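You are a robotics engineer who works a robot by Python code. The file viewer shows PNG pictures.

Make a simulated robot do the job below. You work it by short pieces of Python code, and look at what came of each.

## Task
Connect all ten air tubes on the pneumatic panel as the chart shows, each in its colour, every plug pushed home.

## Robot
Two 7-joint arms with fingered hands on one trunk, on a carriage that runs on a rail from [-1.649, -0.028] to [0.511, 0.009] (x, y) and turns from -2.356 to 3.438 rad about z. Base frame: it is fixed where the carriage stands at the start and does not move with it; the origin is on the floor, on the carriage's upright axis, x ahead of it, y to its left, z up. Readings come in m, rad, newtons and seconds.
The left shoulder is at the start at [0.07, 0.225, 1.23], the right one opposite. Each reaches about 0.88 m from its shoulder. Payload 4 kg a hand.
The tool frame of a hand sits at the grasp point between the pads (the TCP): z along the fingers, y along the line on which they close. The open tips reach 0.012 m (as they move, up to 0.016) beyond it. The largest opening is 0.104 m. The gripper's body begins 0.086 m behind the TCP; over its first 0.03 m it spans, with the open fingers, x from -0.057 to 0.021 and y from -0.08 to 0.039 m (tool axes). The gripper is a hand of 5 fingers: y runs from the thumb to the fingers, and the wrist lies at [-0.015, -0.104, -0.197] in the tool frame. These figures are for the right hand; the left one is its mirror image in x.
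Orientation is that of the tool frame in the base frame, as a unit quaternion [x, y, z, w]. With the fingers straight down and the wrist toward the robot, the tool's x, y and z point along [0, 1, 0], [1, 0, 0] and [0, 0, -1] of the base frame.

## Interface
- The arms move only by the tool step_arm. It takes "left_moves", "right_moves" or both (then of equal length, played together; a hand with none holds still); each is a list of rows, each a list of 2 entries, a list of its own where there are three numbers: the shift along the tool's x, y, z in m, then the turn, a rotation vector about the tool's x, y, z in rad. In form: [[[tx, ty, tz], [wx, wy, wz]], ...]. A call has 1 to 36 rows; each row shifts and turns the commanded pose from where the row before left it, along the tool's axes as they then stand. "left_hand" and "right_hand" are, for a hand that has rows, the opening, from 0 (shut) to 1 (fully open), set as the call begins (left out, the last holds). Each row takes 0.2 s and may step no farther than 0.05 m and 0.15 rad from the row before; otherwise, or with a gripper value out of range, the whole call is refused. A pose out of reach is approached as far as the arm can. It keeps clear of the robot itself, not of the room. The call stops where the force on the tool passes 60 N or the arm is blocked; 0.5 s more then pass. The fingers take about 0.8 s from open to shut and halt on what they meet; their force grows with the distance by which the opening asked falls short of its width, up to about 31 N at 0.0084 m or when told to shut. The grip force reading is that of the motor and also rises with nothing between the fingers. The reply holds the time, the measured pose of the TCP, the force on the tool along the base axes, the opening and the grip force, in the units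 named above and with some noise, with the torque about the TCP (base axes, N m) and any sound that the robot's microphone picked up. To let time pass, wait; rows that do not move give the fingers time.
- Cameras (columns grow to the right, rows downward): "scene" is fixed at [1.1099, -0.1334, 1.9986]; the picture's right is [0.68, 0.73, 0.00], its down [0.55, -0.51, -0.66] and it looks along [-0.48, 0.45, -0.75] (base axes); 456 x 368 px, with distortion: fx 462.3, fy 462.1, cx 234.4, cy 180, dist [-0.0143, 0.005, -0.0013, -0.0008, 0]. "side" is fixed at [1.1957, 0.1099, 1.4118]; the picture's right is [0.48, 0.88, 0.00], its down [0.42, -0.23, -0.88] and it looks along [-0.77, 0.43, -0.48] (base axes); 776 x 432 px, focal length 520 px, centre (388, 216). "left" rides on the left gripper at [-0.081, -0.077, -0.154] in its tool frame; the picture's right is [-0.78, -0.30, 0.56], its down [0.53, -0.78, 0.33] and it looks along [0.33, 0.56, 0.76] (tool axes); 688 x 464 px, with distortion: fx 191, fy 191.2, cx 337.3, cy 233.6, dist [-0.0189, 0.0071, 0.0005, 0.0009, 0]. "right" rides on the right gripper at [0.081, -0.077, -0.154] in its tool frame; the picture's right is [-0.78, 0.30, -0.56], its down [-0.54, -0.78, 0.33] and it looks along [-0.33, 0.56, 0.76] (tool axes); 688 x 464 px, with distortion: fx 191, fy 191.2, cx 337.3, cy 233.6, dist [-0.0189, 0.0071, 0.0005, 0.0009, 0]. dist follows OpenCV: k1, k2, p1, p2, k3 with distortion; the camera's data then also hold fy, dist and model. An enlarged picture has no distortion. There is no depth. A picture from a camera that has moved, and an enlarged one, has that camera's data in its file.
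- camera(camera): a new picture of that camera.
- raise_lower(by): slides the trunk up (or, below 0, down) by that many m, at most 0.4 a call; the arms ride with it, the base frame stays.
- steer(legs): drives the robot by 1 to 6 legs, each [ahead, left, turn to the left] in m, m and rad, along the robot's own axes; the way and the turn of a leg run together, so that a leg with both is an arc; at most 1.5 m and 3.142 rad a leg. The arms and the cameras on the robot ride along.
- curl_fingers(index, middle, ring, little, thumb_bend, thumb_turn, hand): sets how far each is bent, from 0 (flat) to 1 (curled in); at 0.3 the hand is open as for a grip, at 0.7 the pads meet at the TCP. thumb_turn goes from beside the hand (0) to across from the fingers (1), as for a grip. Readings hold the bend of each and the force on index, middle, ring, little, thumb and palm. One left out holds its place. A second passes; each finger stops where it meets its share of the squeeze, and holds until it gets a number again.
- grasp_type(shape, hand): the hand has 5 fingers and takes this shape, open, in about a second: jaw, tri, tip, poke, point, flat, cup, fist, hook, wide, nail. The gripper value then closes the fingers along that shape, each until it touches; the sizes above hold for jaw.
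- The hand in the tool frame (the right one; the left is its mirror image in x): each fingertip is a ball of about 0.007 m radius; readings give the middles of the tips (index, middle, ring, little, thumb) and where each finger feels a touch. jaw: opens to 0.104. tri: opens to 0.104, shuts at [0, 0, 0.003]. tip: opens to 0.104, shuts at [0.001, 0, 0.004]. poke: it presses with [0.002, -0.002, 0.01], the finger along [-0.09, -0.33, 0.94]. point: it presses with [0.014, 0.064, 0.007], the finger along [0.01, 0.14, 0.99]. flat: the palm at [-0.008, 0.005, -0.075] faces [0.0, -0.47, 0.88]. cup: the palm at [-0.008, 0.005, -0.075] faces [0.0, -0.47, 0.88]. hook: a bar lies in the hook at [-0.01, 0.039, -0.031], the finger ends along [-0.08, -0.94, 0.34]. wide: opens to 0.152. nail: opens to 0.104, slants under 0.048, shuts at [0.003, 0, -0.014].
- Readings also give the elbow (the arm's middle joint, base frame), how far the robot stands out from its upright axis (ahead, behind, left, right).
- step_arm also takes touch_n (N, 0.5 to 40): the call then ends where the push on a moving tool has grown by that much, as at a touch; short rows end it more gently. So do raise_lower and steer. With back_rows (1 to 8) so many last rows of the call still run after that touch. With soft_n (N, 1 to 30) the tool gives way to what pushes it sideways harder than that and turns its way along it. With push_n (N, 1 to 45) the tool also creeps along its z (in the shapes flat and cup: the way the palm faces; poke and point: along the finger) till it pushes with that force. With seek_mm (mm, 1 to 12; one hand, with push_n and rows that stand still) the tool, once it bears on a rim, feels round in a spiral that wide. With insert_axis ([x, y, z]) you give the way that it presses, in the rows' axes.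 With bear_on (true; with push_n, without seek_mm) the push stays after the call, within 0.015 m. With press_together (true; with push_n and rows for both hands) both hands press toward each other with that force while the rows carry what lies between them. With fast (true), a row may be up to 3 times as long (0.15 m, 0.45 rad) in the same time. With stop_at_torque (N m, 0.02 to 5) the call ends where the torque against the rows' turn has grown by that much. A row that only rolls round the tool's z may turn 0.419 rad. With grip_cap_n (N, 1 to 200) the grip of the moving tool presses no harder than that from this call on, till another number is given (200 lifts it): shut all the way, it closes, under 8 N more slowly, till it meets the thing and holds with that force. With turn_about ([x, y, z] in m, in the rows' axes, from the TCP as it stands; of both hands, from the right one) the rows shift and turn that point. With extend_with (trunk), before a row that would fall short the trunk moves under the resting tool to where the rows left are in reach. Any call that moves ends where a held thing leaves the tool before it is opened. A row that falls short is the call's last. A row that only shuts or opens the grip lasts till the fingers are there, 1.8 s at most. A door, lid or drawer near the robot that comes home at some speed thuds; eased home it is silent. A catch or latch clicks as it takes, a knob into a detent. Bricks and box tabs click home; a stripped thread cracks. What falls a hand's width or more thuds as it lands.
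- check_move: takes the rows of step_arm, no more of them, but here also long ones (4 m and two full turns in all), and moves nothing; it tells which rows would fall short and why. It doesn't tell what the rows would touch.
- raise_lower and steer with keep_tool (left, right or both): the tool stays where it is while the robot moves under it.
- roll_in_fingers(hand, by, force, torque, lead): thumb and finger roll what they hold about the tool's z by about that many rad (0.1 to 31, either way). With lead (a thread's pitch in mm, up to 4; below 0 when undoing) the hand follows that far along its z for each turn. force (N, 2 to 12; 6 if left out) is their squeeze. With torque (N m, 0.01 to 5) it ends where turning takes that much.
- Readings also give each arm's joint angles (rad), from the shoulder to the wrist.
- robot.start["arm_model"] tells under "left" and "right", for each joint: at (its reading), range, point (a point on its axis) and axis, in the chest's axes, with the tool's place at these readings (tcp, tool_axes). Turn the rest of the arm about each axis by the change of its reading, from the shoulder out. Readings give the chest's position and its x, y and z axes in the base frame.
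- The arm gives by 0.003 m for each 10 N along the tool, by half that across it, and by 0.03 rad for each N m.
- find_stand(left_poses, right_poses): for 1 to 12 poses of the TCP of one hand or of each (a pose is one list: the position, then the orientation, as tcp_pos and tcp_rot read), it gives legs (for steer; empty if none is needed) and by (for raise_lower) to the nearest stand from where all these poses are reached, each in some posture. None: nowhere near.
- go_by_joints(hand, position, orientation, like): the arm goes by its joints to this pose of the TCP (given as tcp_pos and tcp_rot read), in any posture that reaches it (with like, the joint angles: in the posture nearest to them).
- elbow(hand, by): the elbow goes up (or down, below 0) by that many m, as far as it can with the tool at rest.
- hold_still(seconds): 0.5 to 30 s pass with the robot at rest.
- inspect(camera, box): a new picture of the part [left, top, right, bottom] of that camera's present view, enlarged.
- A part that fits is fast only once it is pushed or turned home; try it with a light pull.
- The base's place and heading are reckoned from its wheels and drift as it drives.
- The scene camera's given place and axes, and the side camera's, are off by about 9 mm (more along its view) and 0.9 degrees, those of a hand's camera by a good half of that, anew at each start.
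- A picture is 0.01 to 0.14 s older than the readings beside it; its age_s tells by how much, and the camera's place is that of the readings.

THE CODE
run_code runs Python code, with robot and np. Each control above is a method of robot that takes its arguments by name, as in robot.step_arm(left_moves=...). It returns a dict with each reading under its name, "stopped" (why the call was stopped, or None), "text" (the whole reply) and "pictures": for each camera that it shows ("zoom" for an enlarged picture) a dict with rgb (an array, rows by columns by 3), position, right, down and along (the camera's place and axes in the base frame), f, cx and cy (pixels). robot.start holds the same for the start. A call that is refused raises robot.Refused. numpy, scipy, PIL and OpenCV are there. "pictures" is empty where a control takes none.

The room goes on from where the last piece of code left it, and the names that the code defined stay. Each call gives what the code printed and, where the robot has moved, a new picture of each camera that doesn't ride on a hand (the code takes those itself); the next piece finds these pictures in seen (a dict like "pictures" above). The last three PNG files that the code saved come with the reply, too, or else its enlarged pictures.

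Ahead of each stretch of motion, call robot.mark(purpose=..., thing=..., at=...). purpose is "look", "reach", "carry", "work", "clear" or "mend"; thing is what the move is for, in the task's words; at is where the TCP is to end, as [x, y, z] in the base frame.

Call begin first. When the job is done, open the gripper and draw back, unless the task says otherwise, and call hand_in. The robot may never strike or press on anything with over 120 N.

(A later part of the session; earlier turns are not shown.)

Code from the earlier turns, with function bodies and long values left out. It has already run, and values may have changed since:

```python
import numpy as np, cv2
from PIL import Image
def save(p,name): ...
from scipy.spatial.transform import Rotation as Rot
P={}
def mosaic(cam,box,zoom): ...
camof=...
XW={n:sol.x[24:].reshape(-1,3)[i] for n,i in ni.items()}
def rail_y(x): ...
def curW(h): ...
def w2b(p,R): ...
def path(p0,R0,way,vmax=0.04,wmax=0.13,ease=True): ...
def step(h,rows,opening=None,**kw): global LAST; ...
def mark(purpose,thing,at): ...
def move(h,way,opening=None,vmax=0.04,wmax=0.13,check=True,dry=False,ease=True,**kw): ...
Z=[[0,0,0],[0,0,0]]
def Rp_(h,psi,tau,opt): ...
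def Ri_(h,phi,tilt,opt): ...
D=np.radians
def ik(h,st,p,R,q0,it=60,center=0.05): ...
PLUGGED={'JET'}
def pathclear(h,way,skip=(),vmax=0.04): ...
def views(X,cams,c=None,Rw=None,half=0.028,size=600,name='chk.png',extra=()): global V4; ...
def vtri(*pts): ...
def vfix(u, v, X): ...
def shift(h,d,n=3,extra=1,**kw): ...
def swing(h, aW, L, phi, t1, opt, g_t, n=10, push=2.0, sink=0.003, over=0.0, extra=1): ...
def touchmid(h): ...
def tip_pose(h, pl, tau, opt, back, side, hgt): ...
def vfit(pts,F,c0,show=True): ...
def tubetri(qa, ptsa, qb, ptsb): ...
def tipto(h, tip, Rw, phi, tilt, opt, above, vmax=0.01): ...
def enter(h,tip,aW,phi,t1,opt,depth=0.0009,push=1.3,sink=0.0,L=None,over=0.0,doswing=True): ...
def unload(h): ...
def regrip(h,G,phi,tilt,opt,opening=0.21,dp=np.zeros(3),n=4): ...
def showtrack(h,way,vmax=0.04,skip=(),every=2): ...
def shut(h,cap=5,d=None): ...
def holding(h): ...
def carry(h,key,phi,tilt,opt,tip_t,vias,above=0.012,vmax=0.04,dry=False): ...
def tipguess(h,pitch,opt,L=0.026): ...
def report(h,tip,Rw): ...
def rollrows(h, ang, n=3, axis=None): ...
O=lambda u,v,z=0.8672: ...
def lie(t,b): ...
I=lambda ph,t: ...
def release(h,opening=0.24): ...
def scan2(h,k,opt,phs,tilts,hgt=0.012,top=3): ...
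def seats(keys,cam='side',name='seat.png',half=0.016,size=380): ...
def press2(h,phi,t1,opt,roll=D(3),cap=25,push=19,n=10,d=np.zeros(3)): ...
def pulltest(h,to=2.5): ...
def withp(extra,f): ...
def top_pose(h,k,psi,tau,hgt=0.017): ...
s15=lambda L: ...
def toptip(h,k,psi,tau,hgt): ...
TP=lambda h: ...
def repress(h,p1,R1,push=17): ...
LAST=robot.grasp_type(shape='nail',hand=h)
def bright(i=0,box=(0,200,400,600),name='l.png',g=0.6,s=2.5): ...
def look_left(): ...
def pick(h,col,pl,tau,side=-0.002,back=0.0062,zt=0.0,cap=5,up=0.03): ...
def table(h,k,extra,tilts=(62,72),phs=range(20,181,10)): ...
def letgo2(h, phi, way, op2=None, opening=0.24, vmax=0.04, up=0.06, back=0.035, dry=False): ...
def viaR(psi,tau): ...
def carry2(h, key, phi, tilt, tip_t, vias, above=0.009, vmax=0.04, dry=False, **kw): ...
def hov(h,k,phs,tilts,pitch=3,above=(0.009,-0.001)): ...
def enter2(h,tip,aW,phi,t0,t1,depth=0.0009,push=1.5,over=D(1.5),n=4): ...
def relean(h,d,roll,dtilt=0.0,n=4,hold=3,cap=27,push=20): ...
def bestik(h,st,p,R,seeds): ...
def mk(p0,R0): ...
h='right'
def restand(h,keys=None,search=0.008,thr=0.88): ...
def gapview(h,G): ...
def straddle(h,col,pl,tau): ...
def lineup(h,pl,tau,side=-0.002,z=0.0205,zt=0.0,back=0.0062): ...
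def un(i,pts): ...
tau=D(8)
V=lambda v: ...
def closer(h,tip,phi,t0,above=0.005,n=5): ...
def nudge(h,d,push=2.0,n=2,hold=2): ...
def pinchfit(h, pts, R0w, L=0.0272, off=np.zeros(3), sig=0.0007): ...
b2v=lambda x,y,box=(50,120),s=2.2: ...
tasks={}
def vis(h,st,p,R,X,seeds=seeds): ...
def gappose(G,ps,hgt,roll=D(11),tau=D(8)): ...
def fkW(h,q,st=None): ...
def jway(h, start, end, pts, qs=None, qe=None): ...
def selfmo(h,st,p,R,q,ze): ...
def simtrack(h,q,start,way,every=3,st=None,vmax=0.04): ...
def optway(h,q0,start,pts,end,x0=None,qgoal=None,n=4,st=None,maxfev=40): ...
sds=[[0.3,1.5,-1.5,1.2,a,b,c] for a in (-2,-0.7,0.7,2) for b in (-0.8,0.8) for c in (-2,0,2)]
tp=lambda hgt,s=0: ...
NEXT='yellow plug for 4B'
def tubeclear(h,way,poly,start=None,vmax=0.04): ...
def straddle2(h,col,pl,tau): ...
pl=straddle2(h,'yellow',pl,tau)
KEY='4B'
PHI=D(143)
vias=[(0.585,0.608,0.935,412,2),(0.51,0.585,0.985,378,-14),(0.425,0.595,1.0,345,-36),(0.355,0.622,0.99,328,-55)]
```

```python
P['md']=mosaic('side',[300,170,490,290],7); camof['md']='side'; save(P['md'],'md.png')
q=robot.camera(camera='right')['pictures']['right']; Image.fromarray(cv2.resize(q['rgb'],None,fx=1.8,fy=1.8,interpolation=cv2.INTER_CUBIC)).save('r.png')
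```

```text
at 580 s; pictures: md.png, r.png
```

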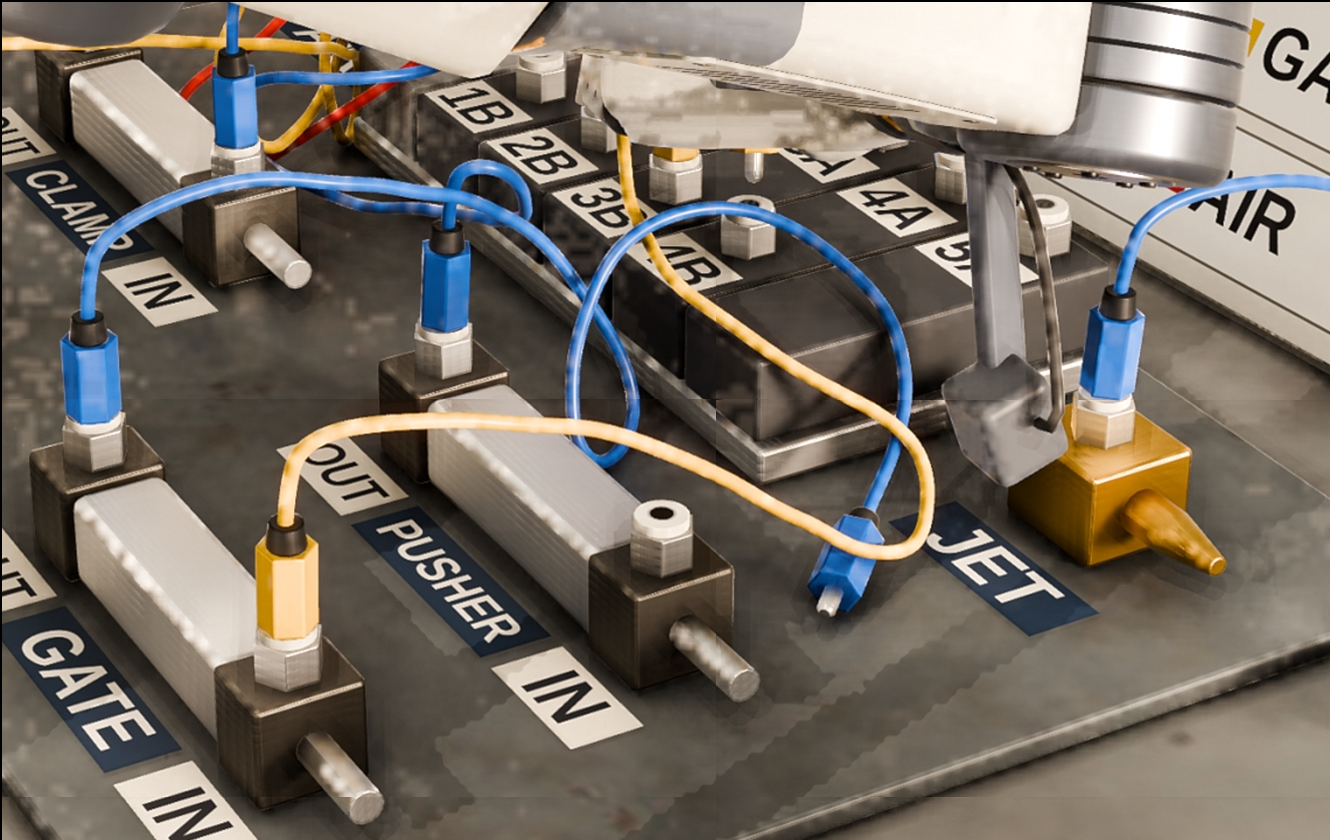

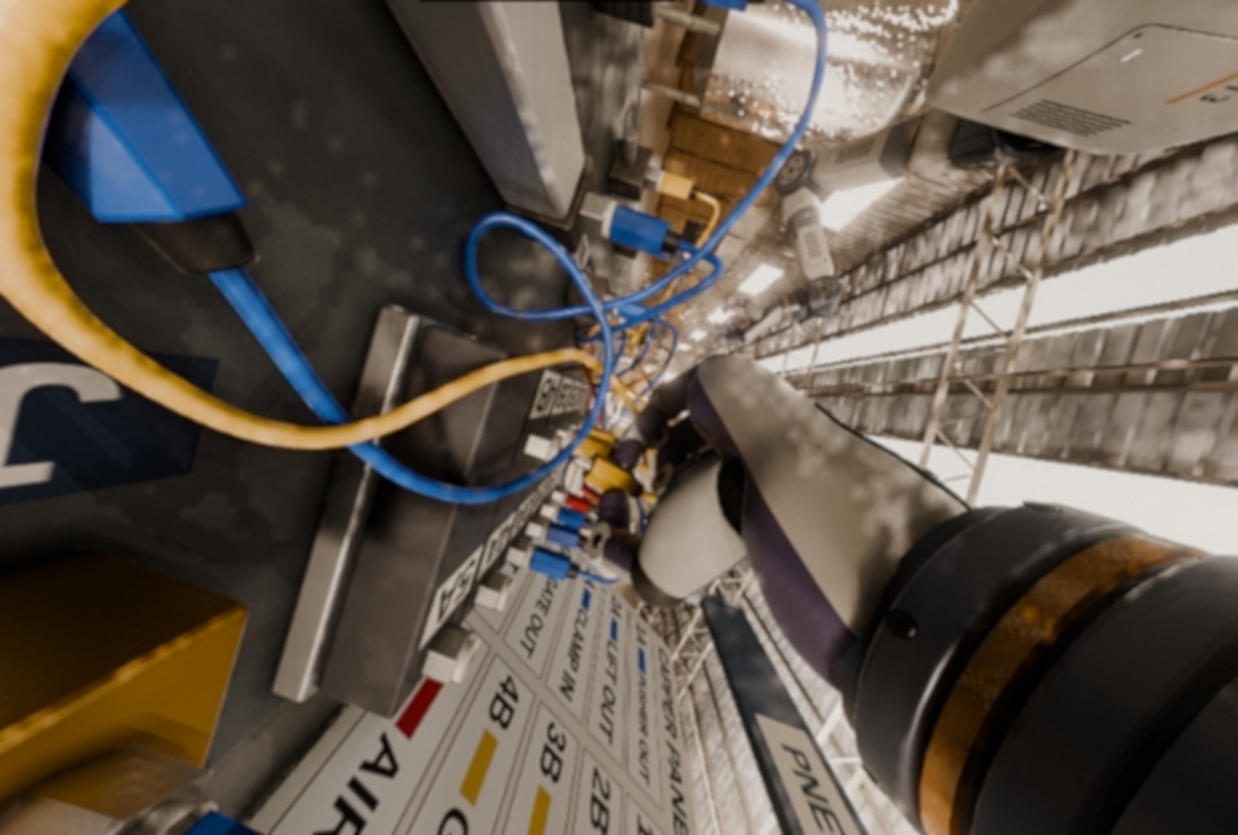

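```python
vfix(*b2v(243,297),XW[KEY]); vfix(899,425,XW[KEY])
pts=[('front',)+b2v(*w) for w in [(703,333),(725,403),(652,582),(552,686),(533,605),(617,412)]]+[('rear',)+b2v(1160,848),('tip',)+b2v(412,412),('tip',916,350)]
p,R=curW(h); c0=p+R@tipguess(h,3,1,0.005)
cW,Rw,tip=vfit(pts,R@Rp_(h,0,D(3),1).T,c0); report(h,tip,Rw); print((vtri(b2v(412,412),(916,350))-XW[KEY])*1000)
cP,RP,tipP=pinchfit(h,pts[:-1],Rw,L=0.0275,off=np.array([-0.0012,0.0012,-0.0005])); scan2(h,KEY,1,[143],[70,73])
```

```text
res [[0.1, -0.6], [0.0, -0.2], [-0.4, 0.3], [-0.3, 0.2], [-0.1, -0.2], [-0.3, 0.4], [0.3, 0.0], [0.5, -0.5], [0.3, -0.8]]
tip-port [0.8 1.3 8.2] a [ 0.273 -0.17  -0.947] lean 18.8
L 0.0276 pinch off axis [-0.0008  0.002  -0.0006] a_t [ 0.993 -0.036  0.114] pitch 6.5 corner in tool [-0.06 -0.96  0.26]
tri [0.3361 0.6309 0.9305] [0.5 0.5]
[0.6275 1.5593 7.5432]
res [[0.1, -0.3], [0.1, -0.1], [-0.3, 0.3], [-0.2, 0.2], [0.1, -0.0], [-0.2, 0.7], [0.0, -0.1], [0.7, -0.3]] shift [-0.2 -0.7  0. ] k 0.984
tip-port [0.9 1.4 8.4] a [ 0.27  -0.173 -0.947] lean 18.7
4B 143 70 [(18.1, 'i_dip', 'manifold'), (20.8, 'cam', 'panel'), (24.2, 'i_dip', 'p3B')]
4B 143 73 [(11.9, 'cam', 'panel'), (17.7, 'i_dip', 'manifold'), (19.9, 'cam', 'table')]
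at 580 s; pictures: chk.png
```

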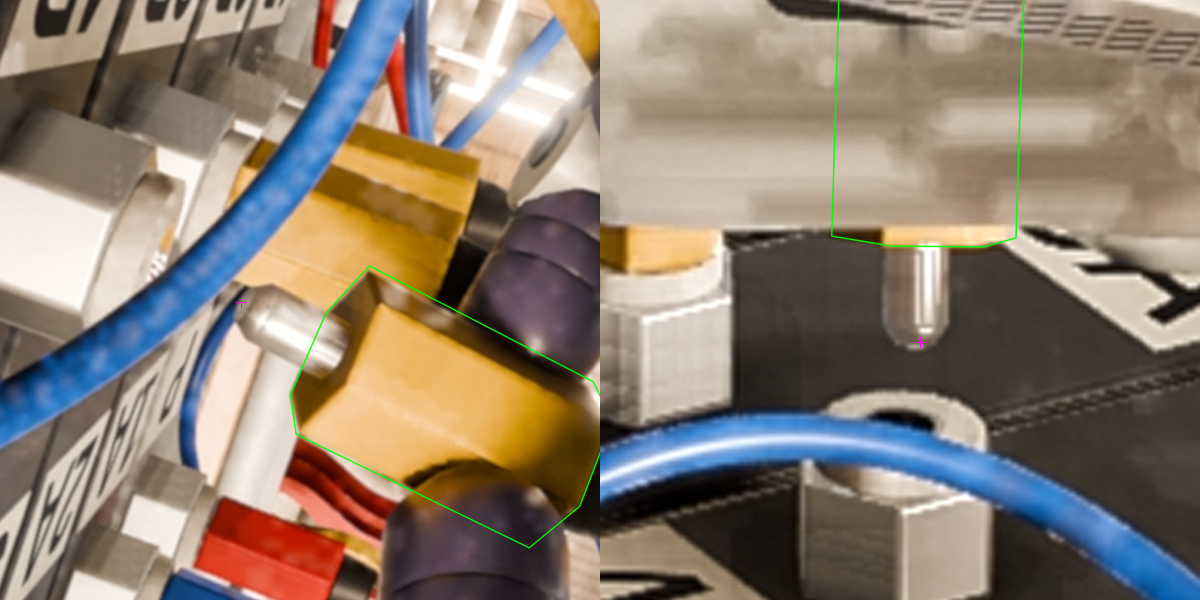

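```python
tip=XW[KEY]+np.array([0.0011,0.0013,0.0078]); Rt=curW(h)[1].T@Rw
mark('work','plug into port '+KEY,curW(h)[0]+[0.004,-0.005,-0.018])
tt=closer(h,tip,PHI,D(73),above=-0.0019,n=5)
p,R=curW(h); print('tip by kinematics',((p+R@tt-XW[KEY])*1000).round(1))
views(XW[KEY]+[0,0,0.012],[h,'side'],half=0.026); bright(0,box=(50,120,600,520),s=2.2,g=0.7)
```

```text
clear (0.0135, 'i_dip', 'p3B')
t 581.0 stopped None | pos [0.3201, 0.6413, 0.9471] F [-0.2, -1.0, 0.2] T [-0.01, 0.0, 0.0] open 0.0078 grip 8.3
   q [0.325, 0.962, -0.595, 0.953, -0.55, 1.347, -0.264] elbow [0.5517, 0.3291, 1.1749] chest [0.1484, 0.0027, 1.3594] base [0.1513, 0.004, 1.963]
    ['right_touch: [[0.0034, 0.0066, -0.0153], -, -, -, [0.003, -0.0084, -0.0135]]', "right joints allow a turn about the tool's z of: [6.109, -2.269]", 'stops so far: 1, the hardest at 72 N']
tip by kinematics [ 0.7  1.3 -1.8]
at 581 s; pictures: scene, side, chk.png, l.png
```

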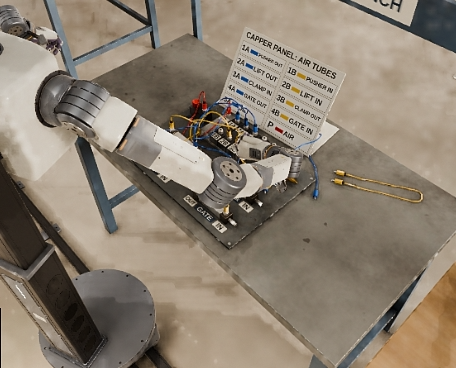

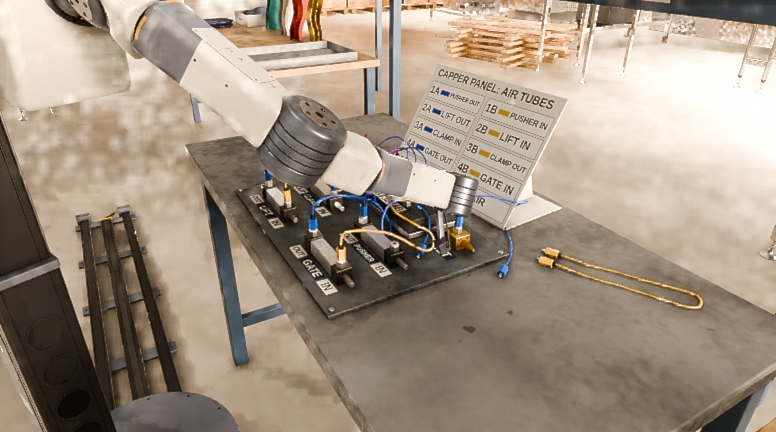

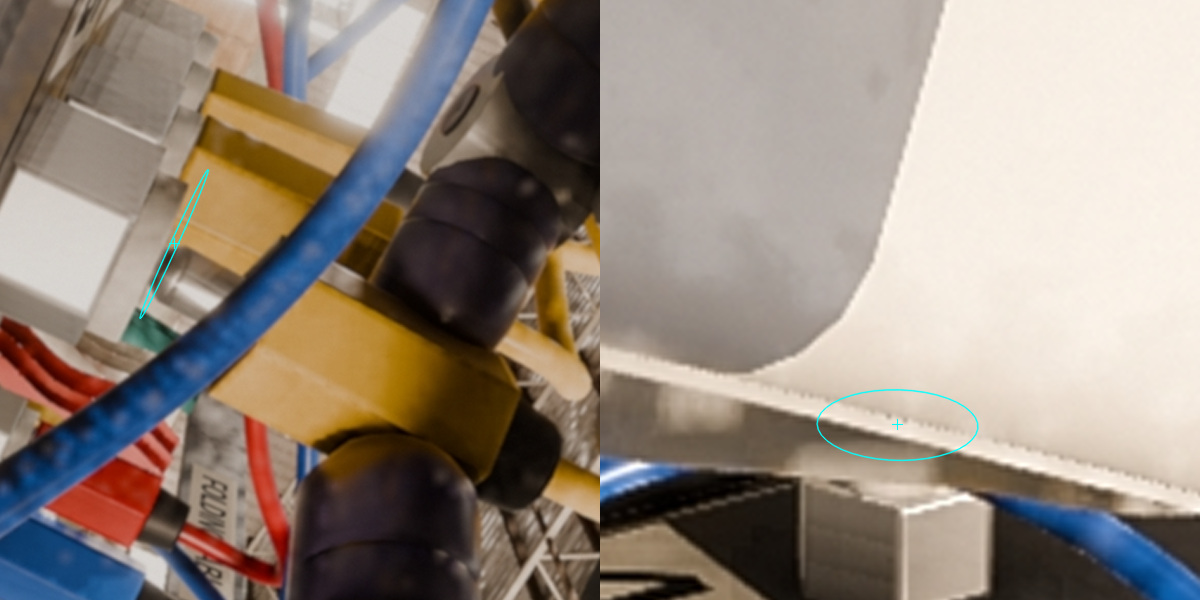

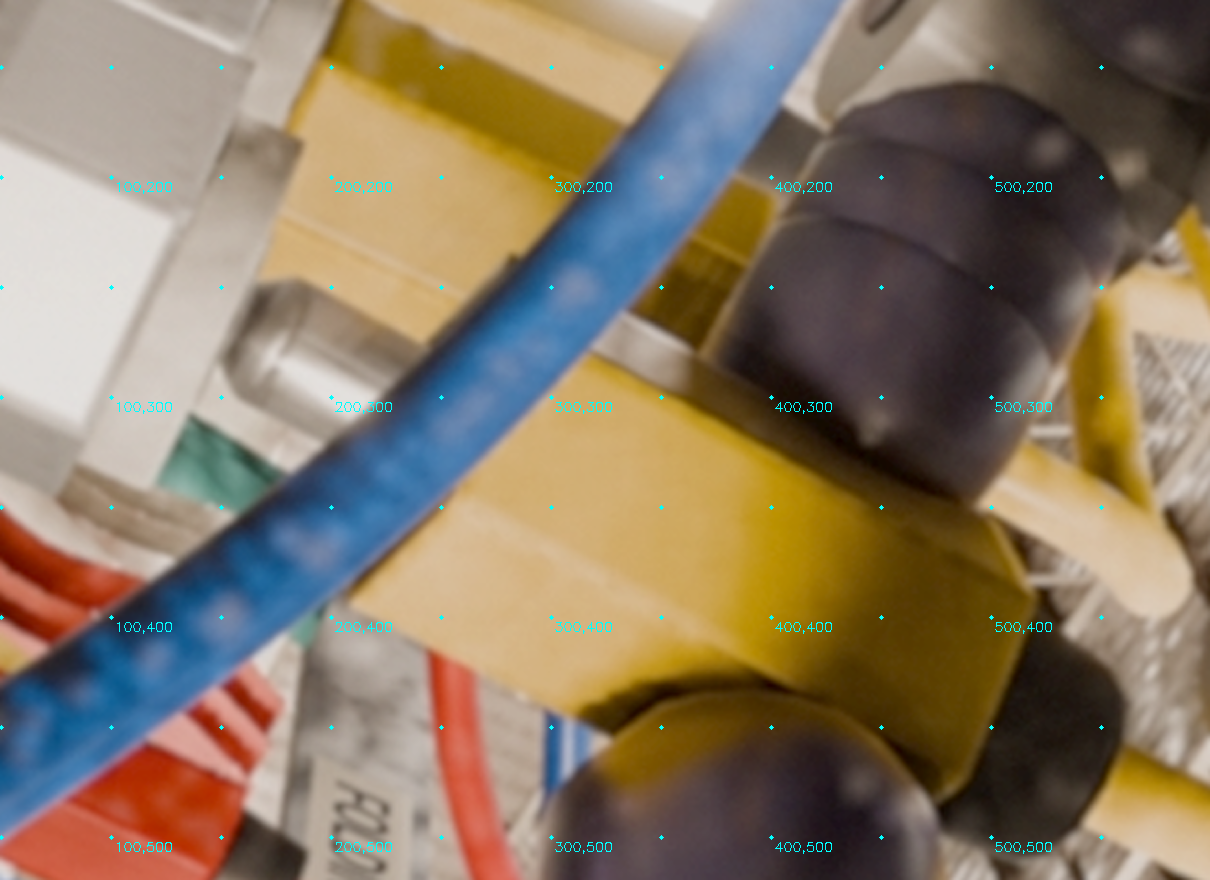

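```python
shift(h,[-0.0003,-0.0003,-0.0025],2,extra=1)
p,R=curW(h); print('tip by kinematics',((p+R@tt-XW[KEY])*1000).round(1))
views(XW[KEY]+[0,0,0.012],[h,'side'],half=0.026); bright(0,box=(50,120,600,520),s=2.2,g=0.7)
```

```text
t 581.7 stopped None | pos [0.3188, 0.6408, 0.9454] F [-0.9, 0.2, 3.5] T [-0.03, -0.02, 0.0] open 0.0078 grip 7.8
   q [0.326, 0.958, -0.597, 0.948, -0.553, 1.349, -0.265] elbow [0.5527, 0.3309, 1.1723] chest [0.1473, 0.0019, 1.3599] base [0.1513, 0.004, 1.963]
    ['right_touch: [[0.0027, 0.006, -0.0151], -, -, -, [0.0031, -0.0079, -0.0138]]', "right joints allow a turn about the tool's z of: [6.109, -2.269]", 'stops so far: 1, the hardest at 72 N']
tip by kinematics [-0.5  0.8 -3.4]
at 582 s; pictures: scene, side, chk.png, l.png
```

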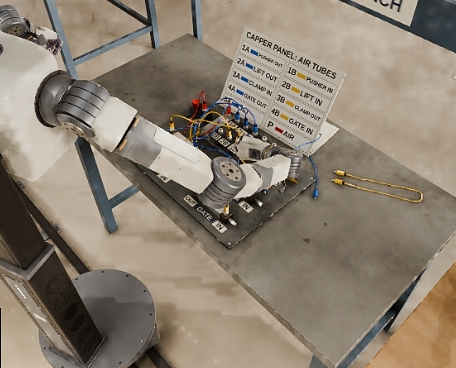

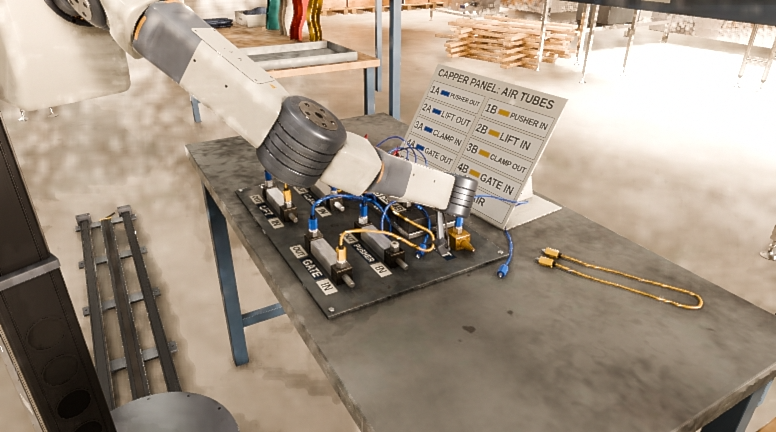

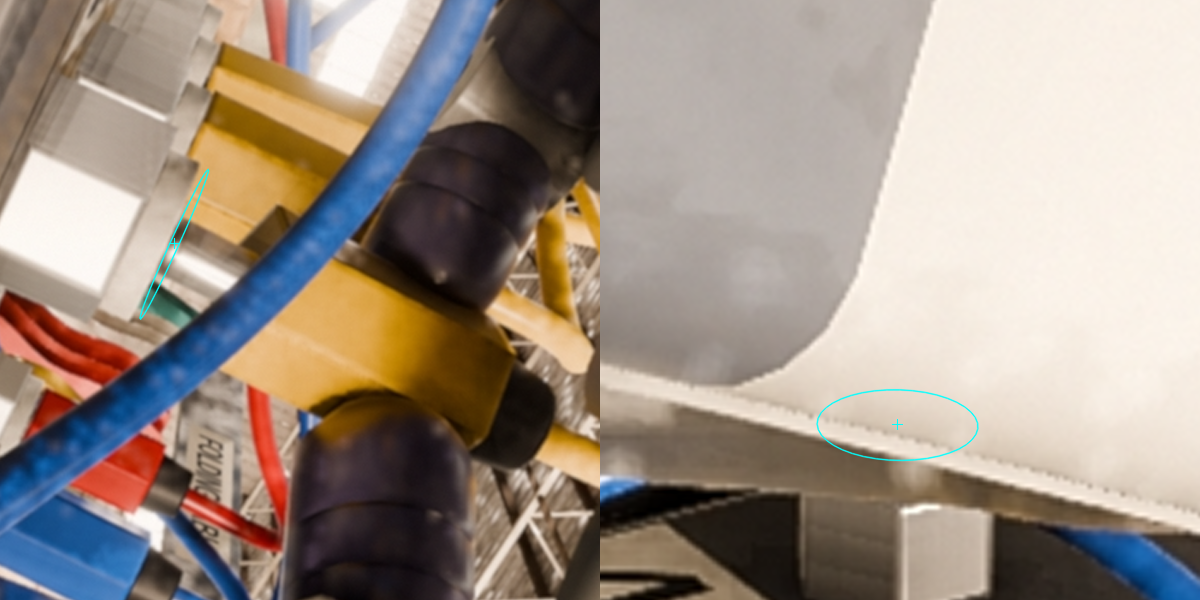

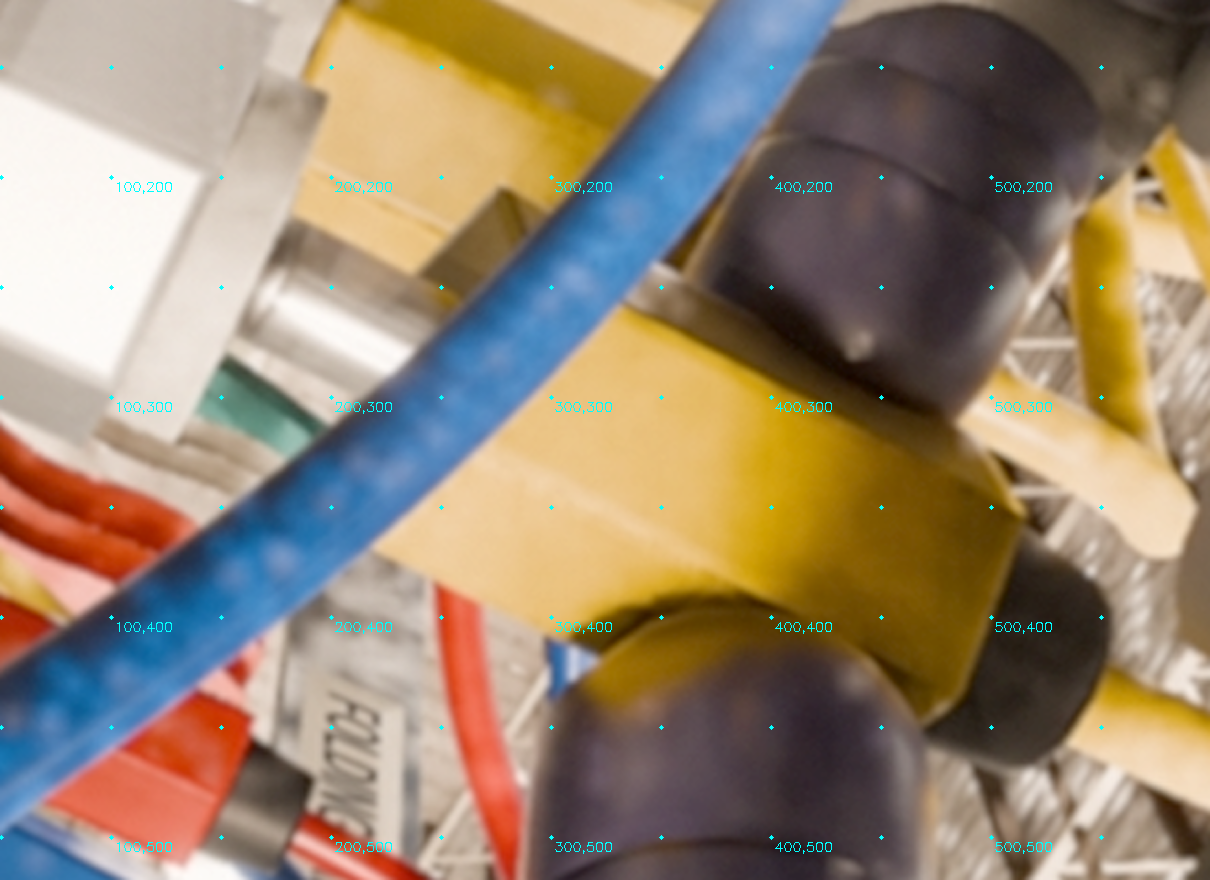

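```python
aW=(curW(h)[1]@Rt)[:,0]; print(aW)
swing(h,aW,0.0265,PHI,D(72),1,touchmid(h),n=4,push=2.0,sink=0.0,over=D(0.5))
views(XW[KEY]+[0,0,0.012],[h,'side'],half=0.026); bright(0,box=(50,120,600,520),s=2.2,g=0.7)
```

```text
[ 0.1697 -0.0748 -0.9826]
clear (0.0141, 'i_dip', 'p3B')
t 583.2 stopped None | pos [0.3219, 0.6371, 0.9464] F [0.2, -0.3, 1.7] T [-0.04, 0.0, 0.01] open 0.0075 grip 4.7
   q [0.333, 0.965, -0.606, 0.942, -0.557, 1.365, -0.248] elbow [0.5498, 0.3317, 1.1709] chest [0.1472, 0.0018, 1.3599] base [0.1513, 0.004, 1.963]
    ['right_touch: [[0.0043, 0.0058, -0.0141], -, -, -, [0.0017, -0.0084, -0.0136]]', "right joints allow a turn about the tool's z of: [6.109, -2.269]", 'stops so far: 1, the hardest at 72 N']
   tips [0.0027, 0.0102, -0.0135] [0.0027, -0.0145, -0.0149] ff [5.9, 0.0, 0.1, 0.0, 5.2, 0.0] tipsW [[0.3244, 0.6221, 0.948], [0.3402, 0.6411, 0.9484]]
pinch rel port [-0.0037  0.0011  0.0251]
at 583 s; pictures: scene, side, chk.png, l.png
```

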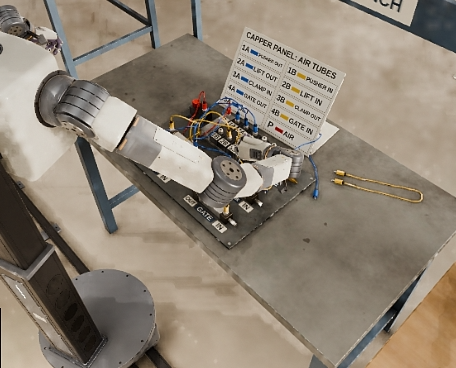

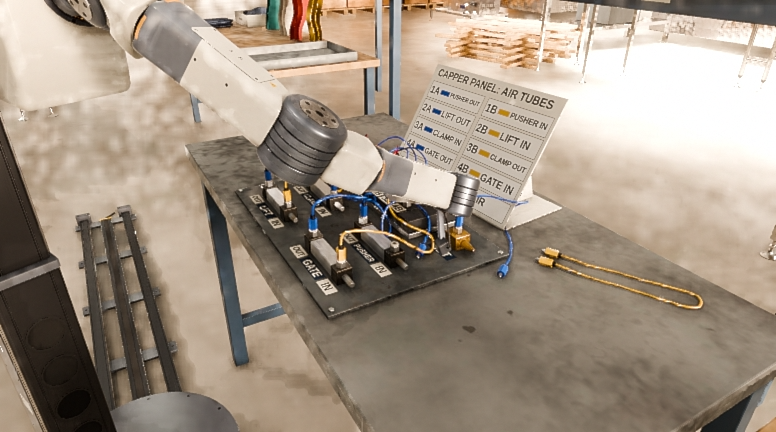

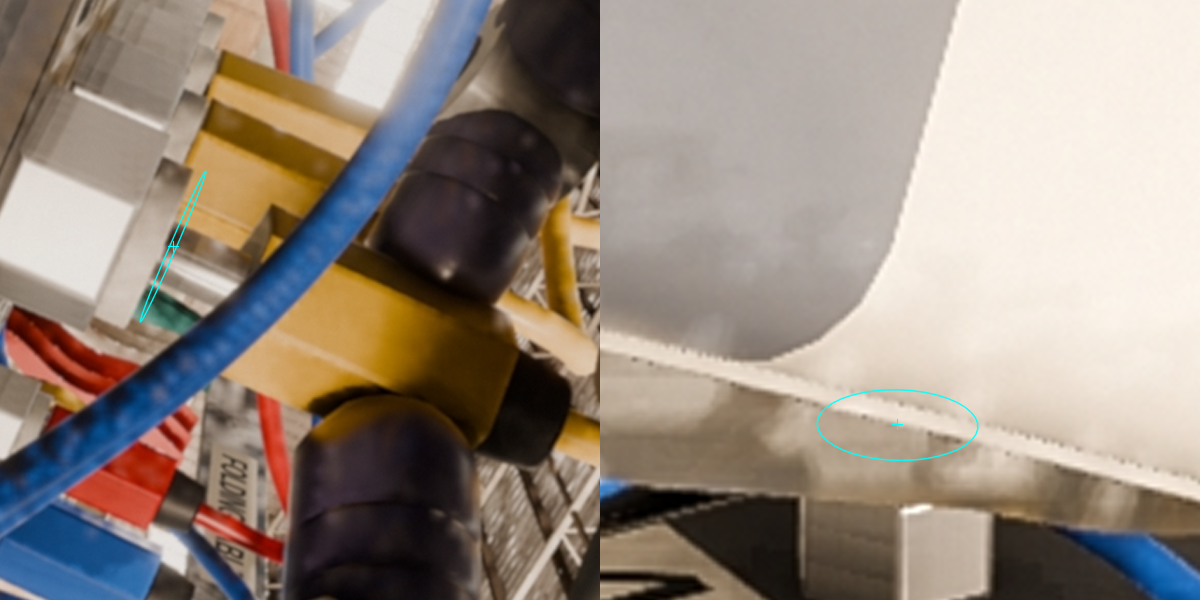

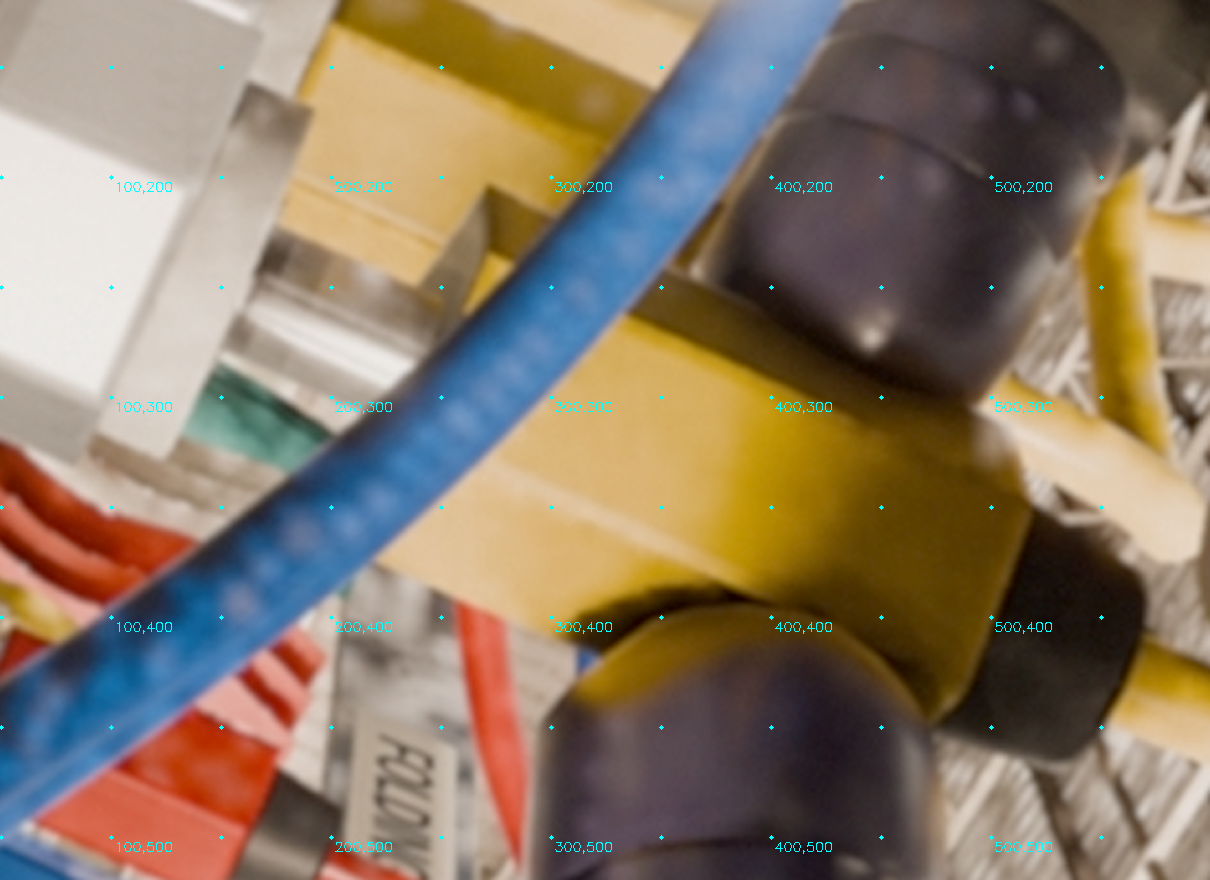

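```python
snap=press2(h,PHI,D(70.5),1,roll=D(5),d=np.array([0.0012,-0.0006,0])); print(snap)
views(XW[KEY]+[0,0,0.012],[h,'side'],half=0.026)
```

```text
clear at home (0.0132, 'cam', 'panel')
t 585.6 stopped None | pos [0.324, 0.6377, 0.9352] F [-2.7, -1.2, 18.2] T [-0.22, -0.14, -0.01] open 0.0065 grip 24.6
   q [0.391, 0.904, -0.63, 0.801, -0.557, 1.459, -0.218] elbow [0.5335, 0.3423, 1.1648] chest [0.1464, -0.0006, 1.3587] base [0.1513, 0.004, 1.963]
    ['right_touch: [[0.0031, 0.0054, -0.0127], -, -, -, [0.0005, -0.0065, -0.0154]]', "right joints allow a turn about the tool's z of: [6.109, -2.269]", 'heard: snap', 'stops so far: 1, the hardest at 72 N']
   tips [0.0037, 0.0096, -0.0143] [0.0003, -0.0117, -0.0161] ff [24.8, 0.0, 0.0, 0.1, 22.3, 0.0] tipsW [[0.3276, 0.6226, 0.9372], [0.3411, 0.6394, 0.9391]]
moved [  2.1   0.6 -11.2]
True
at 586 s; pictures: scene, side, chk.png
```

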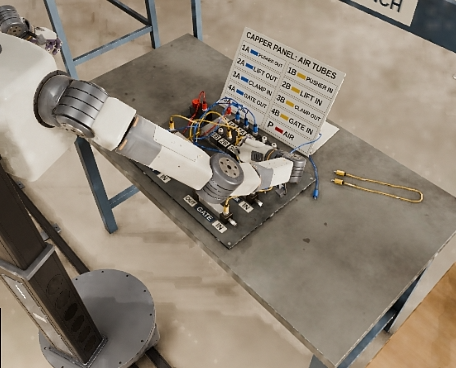

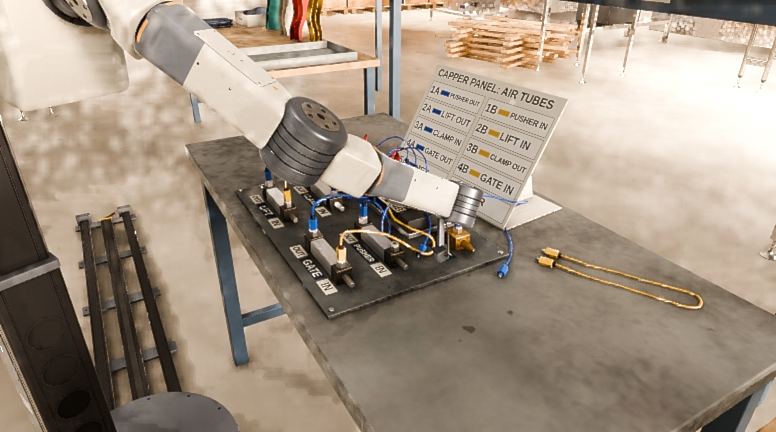

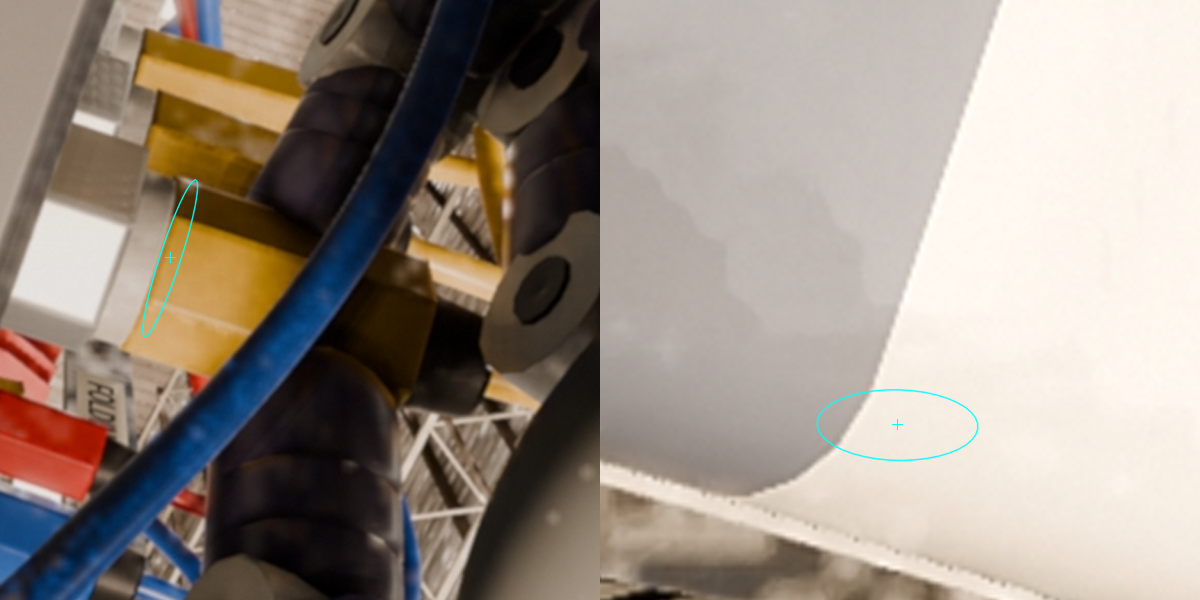

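```python
print(pulltest(h,4.0)); PLUGGED.add(KEY)
NEW=(0.40,2.2); NZ=1.30; stN=(0.397,0.007,NZ,2.2)
plb=np.array([0.478,0.575,0.8752,D(305)]); hp=tip_pose(h,plb,tau,1,0.006,0,0.15)
for nm,(p,R) in dict(hover=hp,pick=tip_pose(h,plb,tau,1,0.006,0,0.015),A4=tasks['A4'],A5=tasks['A5'],bB2=tasks['bB2']).items():
    sol=[]
    for sd in sds:
        qq,e,m,pts=ik(h,stN,*w2b(p,R),sd,it=40)
        if e<0.002 and not any(np.abs(qq-s[0])[4:].max()<1.0 for s in sol): sol.append((qq,m,pts[3]))
    for s in sol: print(nm,s[0].round(2),round(s[1],2),s[2].round(2))
```

```text
t 586.7 stopped None | pos [0.3249, 0.6377, 0.9364] F [-2.2, -2.2, 1.2] T [0.03, 0.02, 0.01] open 0.0064 grip 24.8
   q [0.375, 0.922, -0.625, 0.84, -0.552, 1.44, -0.204] elbow [0.5398, 0.3375, 1.1658] chest [0.1471, 0.0023, 1.3598] base [0.1513, 0.004, 1.963]
    ['right_touch: [[0.0039, 0.0066, -0.014], -, -, -, [0.0012, -0.0069, -0.0152]]', "right joints allow a turn about the tool's z of: [6.109, -2.269]", 'stops so far: 1, the hardest at 72 N']
moved [0.9 0.  1.2]
t 587.4 stopped None | pos [0.3252, 0.638, 0.9368] F [-1.0, -1.5, -3.8] T [0.08, 0.09, -0.03] open 0.0062 grip 25.2
   q [0.374, 0.923, -0.623, 0.843, -0.552, 1.438, -0.202] elbow [0.5357, 0.337, 1.1647] chest [0.147, 0.0028, 1.3599] base [0.1513, 0.004, 1.963]
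    ['right_touch: [[0.0037, 0.005, -0.0141], -, -, -, [0.0018, -0.0068, -0.0151]]', "right joints allow a turn about the tool's z of: [6.109, -2.269]", 'stops so far: 1, the hardest at 72 N']
moved [0.3 0.3 0.4]
True
hover [-0.88  2.47 -0.23  1.6  -2.86 -1.01 -2.34] 0.0 [0.59 0.5  1.45]
hover [-0.84  2.16  0.07  1.6  -0.24  1.01  1.19] 0.31 [0.68 0.49 1.41]
hover [ 0.64  1.32 -0.78  1.6   2.03 -1.45 -1.38] 0.56 [0.76 0.44 1.23]
pick [ 0.68  1.19 -1.12  1.37 -1.1   1.23  1.52] 0.78 [0.73 0.46 1.19]
pick [ 0.46  1.12 -0.78  1.37  1.9  -1.33 -1.57] 0.67 [0.73 0.44 1.16]
A4 [ 1.23  0.76 -2.26  0.58 -2.73 -1.56  2.63] 0.14 [0.58 0.52 1.2 ]
A4 [ 1.04  0.81 -1.63  0.58 -0.08  1.53 -0.36] 0.47 [0.6  0.51 1.17]
A4 [ 0.82  0.77 -0.91  0.58  2.5  -1.59  2.94] 0.06 [0.6  0.49 1.13]
A5 [ 1.2   0.82 -2.24  0.56 -2.75 -1.63  2.61] 0.11 [0.6  0.52 1.2 ]
A5 [ 1.04  0.87 -1.69  0.56 -0.03  1.6  -0.41] 0.4 [0.62 0.5  1.18]
A5 [ 0.79  0.82 -0.89  0.56  2.51 -1.66  2.9 ] 0.1 [0.62 0.48 1.14]
bB2 [ 0.81  1.02 -1.09  0.64 -1.12  1.59  1.07] 0.42 [0.68 0.48 1.17]
bB2 [ 0.71  0.98 -0.8   0.64  1.81 -1.65 -2.05] 0.36 [0.68 0.47 1.16]
at 587 s; pictures: scene, side
```

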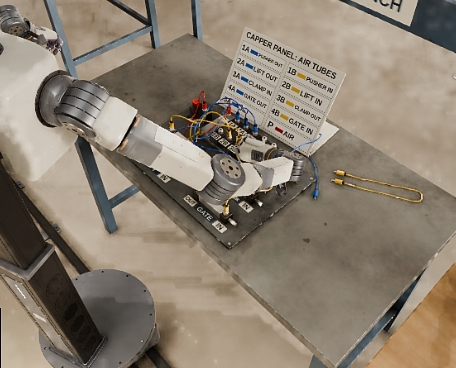

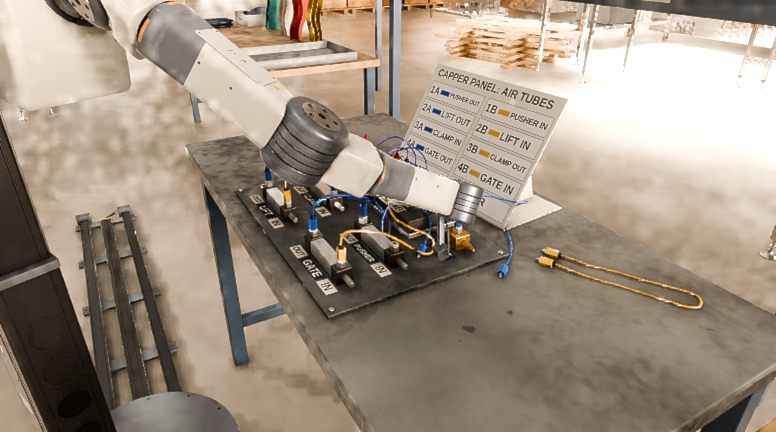

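```python
def letgo3(h,way,opening=0.24,vmax=0.04,dry=False,clear_at=None):
    pc=pathclear(h,way,skip=(KEY,),vmax=vmax); print('path clear',pc); ok=move(h,way,vmax=vmax,dry=True)
    if dry: showtrack(h,way,vmax,skip=(KEY,)); return
    if pc[0]<0.002 or not ok: raise RuntimeError('plan')
    p0,R0=curW(h); dz=LAST[h+'_wrist_force'][2]/2000
    mark('clear','plug in '+KEY,way[1][0])
    step(h,[[[float(v) for v in R0.T@np.array([0,0,min(dz,0)])],[0,0,0]],Z],opening=opening)
    mark('reach',NEXT,way[-1][0] if clear_at is None else clear_at); step(h,path(*curW(h),way,vmax)[1])
p0,R0=curW(h); b=np.array([np.cos(PHI),np.sin(PHI),0]); gt=touchmid(h); g0=p0+R0@gt
gp=lambda g,R:(g-R@gt,R)
bx,by,h0=LAST['robot x, y, heading']; Q=Rot.from_rotvec([0,0,h0-NEW[1]]).as_matrix()
pre=(Q@(hp[0]+[0,0,0.06]-[NEW[0],rail_y(NEW[0]),0])+[bx,by,0],Q@hp[1]); print(pre[0])
way=[gp(g0-0.02*b+[0,0,0.01],Ri_(h,PHI,D(64),1)),gp(g0-0.05*b+[0,0,0.045],Ri_(h,PHI,D(53),1)),V((0.368,0.575,1.04,306,-25)),pre]
NEXT='blue plug for 4A'
letgo3(h,way,dry=True)
```

```text
[0.358  0.5426 1.0552]
path clear (0.0209, 't_ip', 'manifold', 0)
14 rows; check: every row is in reach
right fingertips at the last pose, as now bent (base frame): [[0.351, 0.536, 1.071], [0.355, 0.558, 1.114], [0.351, 0.574, 1.118], [0.348, 0.586, 1.121], [0.371, 0.546, 1.073]]
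0 [0.328 0.635 0.938] (0.0209, 't_ip', 'manifold') [ 0.35  0.97 -0.64  0.91 -0.55  1.39 -0.18] 0.0 0.62 [0.55 0.33 1.18]
2 [0.359 0.614 0.966] (0.0457, 'i_pip', 'pPUSHER_OUT') [ 0.3   1.2  -0.7   1.19 -0.58  1.25  0.01] 0.0 0.76 [0.6  0.32 1.23]
4 [0.366 0.596 1.003] (0.0708, 'i_dip', 'pPUSHER_OUT') [ 0.32  1.39 -0.75  1.44 -0.61  1.1   0.35] 0.0 0.91 [0.62 0.31 1.29]
6 [0.368 0.582 1.032] (0.0932, 'i_dip', 'pPUSHER_OUT') [ 0.4   1.48 -0.77  1.6  -0.75  1.04  0.75] 0.0 0.91 [0.63 0.31 1.33]
8 [0.368 0.568 1.045] (0.105, 'i_dip', 'pPUSHER_OUT') [ 0.48  1.47 -0.77  1.66 -0.93  1.13  1.15] 0.0 0.86 [0.63 0.31 1.32]
10 [0.364 0.555 1.052] (0.1119, 'i_tip', 'pPUSHER_OUT') [ 0.59  1.4  -0.79  1.64 -1.05  1.3   1.48] 0.0 0.71 [0.62 0.33 1.31]
12 [0.359 0.544 1.055] (0.1136, 'i_tip', 'pPUSHER_OUT') [ 0.69  1.33 -0.84  1.59 -1.1   1.43  1.71] 0.0 0.58 [0.6  0.34 1.29]
13 [0.358 0.543 1.055] (0.1135, 'i_tip', 'pPUSHER_OUT') [ 0.72  1.32 -0.87  1.58 -1.1   1.44  1.75] 0.0 0.56 [0.6  0.34 1.29]
at 587 s; pictures: scene, side
```

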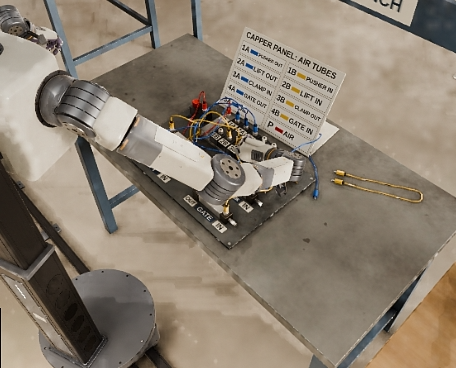

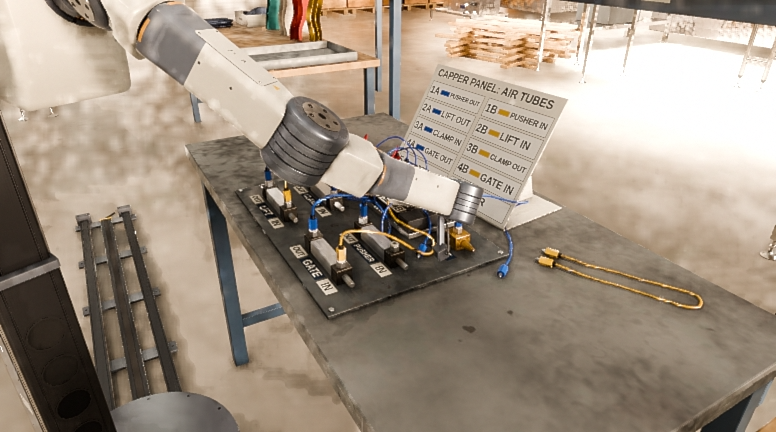

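```python
letgo3(h,way,vmax=0.032,clear_at=plb[:3])
P['md']=mosaic('side',[300,160,490,290],7); camof['md']='side'; save(P['md'],'md.png')
q=robot.camera(camera='right')['pictures']['right']; Image.fromarray(cv2.resize(q['rgb'],None,fx=1.8,fy=1.8,interpolation=cv2.INTER_CUBIC)).save('r.png')
print(LAST['text'][:1500])
```

```text
path clear (0.0209, 't_ip', 'manifold', 0)
14 rows; check: every row is in reach
right fingertips at the last pose, as now bent (base frame): [[0.351, 0.536, 1.071], [0.355, 0.558, 1.114], [0.351, 0.574, 1.118], [0.348, 0.586, 1.121], [0.371, 0.546, 1.073]]
t 589.0 stopped None | pos [0.3257, 0.6382, 0.9366] F [-0.1, 0.0, 0.2] T [-0.03, 0.0, -0.01] open 0.0246 grip 0.1
   q [0.377, 0.922, -0.625, 0.838, -0.553, 1.442, -0.204] elbow [0.5386, 0.3363, 1.1646] chest [0.1473, 0.0027, 1.36] base [0.1513, 0.004, 1.963]
    ["right joints allow a turn about the tool's z of: [6.109, -2.269]", 'stops so far: 1, the hardest at 72 N']
t 592.5 stopped None | pos [0.3575, 0.5396, 1.0537] F [0.9, -0.3, -0.5] T [0.0, 0.0, -0.03] open 0.0245 grip 0.1
   q [0.632, 1.292, -0.747, 1.588, -1.141, 1.477, 1.778] elbow [0.6023, 0.3423, 1.284] chest [0.1473, 0.0026, 1.36] base [0.1513, 0.004, 1.963]
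    ["right joints allow a turn about the tool's z of: [1.047, -5.061]", 'stops so far: 1, the hardest at 72 N']
t: 592.5
left_tcp_pos: [-0.3304, 0.325, 1.0799]
left_tcp_rot: [-0.152, 0.985, -0.01, -0.086]
left_wrist_force: [-0.5, 0.4, -0.1]
left_wrist_torque: [-0.02, 0.01, 0.04]
left_opening: 0.0217
left_finger_force: 0.1
left_shape: nail
left_bend: [0.71, 0.93, 0.95, 0.96, 0.5, 1.0]
left_finger forces: [0.0, 0.1, 0.1, 0.0, 0.0, 0.0]
left_fingertips: [[-0.0022, 0.0192, -0.0127], [0.0084, -0.0039, -0.0476], [0.0251, -0.0074, -0.0544], [0.0356, -0.007, -0.0616], [-0.0029, -0.0179, -0.0146]]
left_joint angles: [0.244, 0.96, -0.272, 2.236, 0.595, -1.482, 0.525]
left_elbow: [-0.368, -0.0573, 1.1694]
right_tcp_pos: [0.3575, 0.5396, 1.0537]
right_tcp_rot: [0.823, -0.564, 0.06, 0.037]
right_wrist_force: [0.9, -0.3, -0.5]
right_wrist_torque: [0.0, 0.0, -0.03]
right_opening: 0.0245
right_finger_force: 0.1
right_shape: nail
right_bend: [0.71, 0.93, 0.95, 0.96, 0.5, 1.0]
right_finger forces: [0.0, 0.0, 0.0, 0.1, 0.0, 0.0]
right_fingertips: [[0.0023, 0.0202, -0.0145], [-0.0093, -0.0036, -0.0475], [-0.0243, -0.0069, -0.0566], [-0.0356, -0.0079, -0.0621], [0.0026, -0.02, -0.0155]]
right_joint angles: [0.632, 1.292, -0.747, 1.588, -1.141, 1.477, 1.778]
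right_elbow: [0.6023, 0.3423, 1.284]
right joints allow a turn about the tool's z of: [1.047, -5.061]
trunk travel left (down, up): [-0.854, 0.086]
robot x, y, heading: [0.1513, 0.004, 1.963]
stands out: [0.847, 0.328, 1.926, 0.613]
chest position: [0.1473, 0.0026, 1.36]
chest axes: [[-0.3771, 0.9262, 0.0001], [-0.9262, -0.3771, 0.0], [0.0, -0.0001, 1.0
at 592 s; pictures: scene, side, md.png, r.png
```

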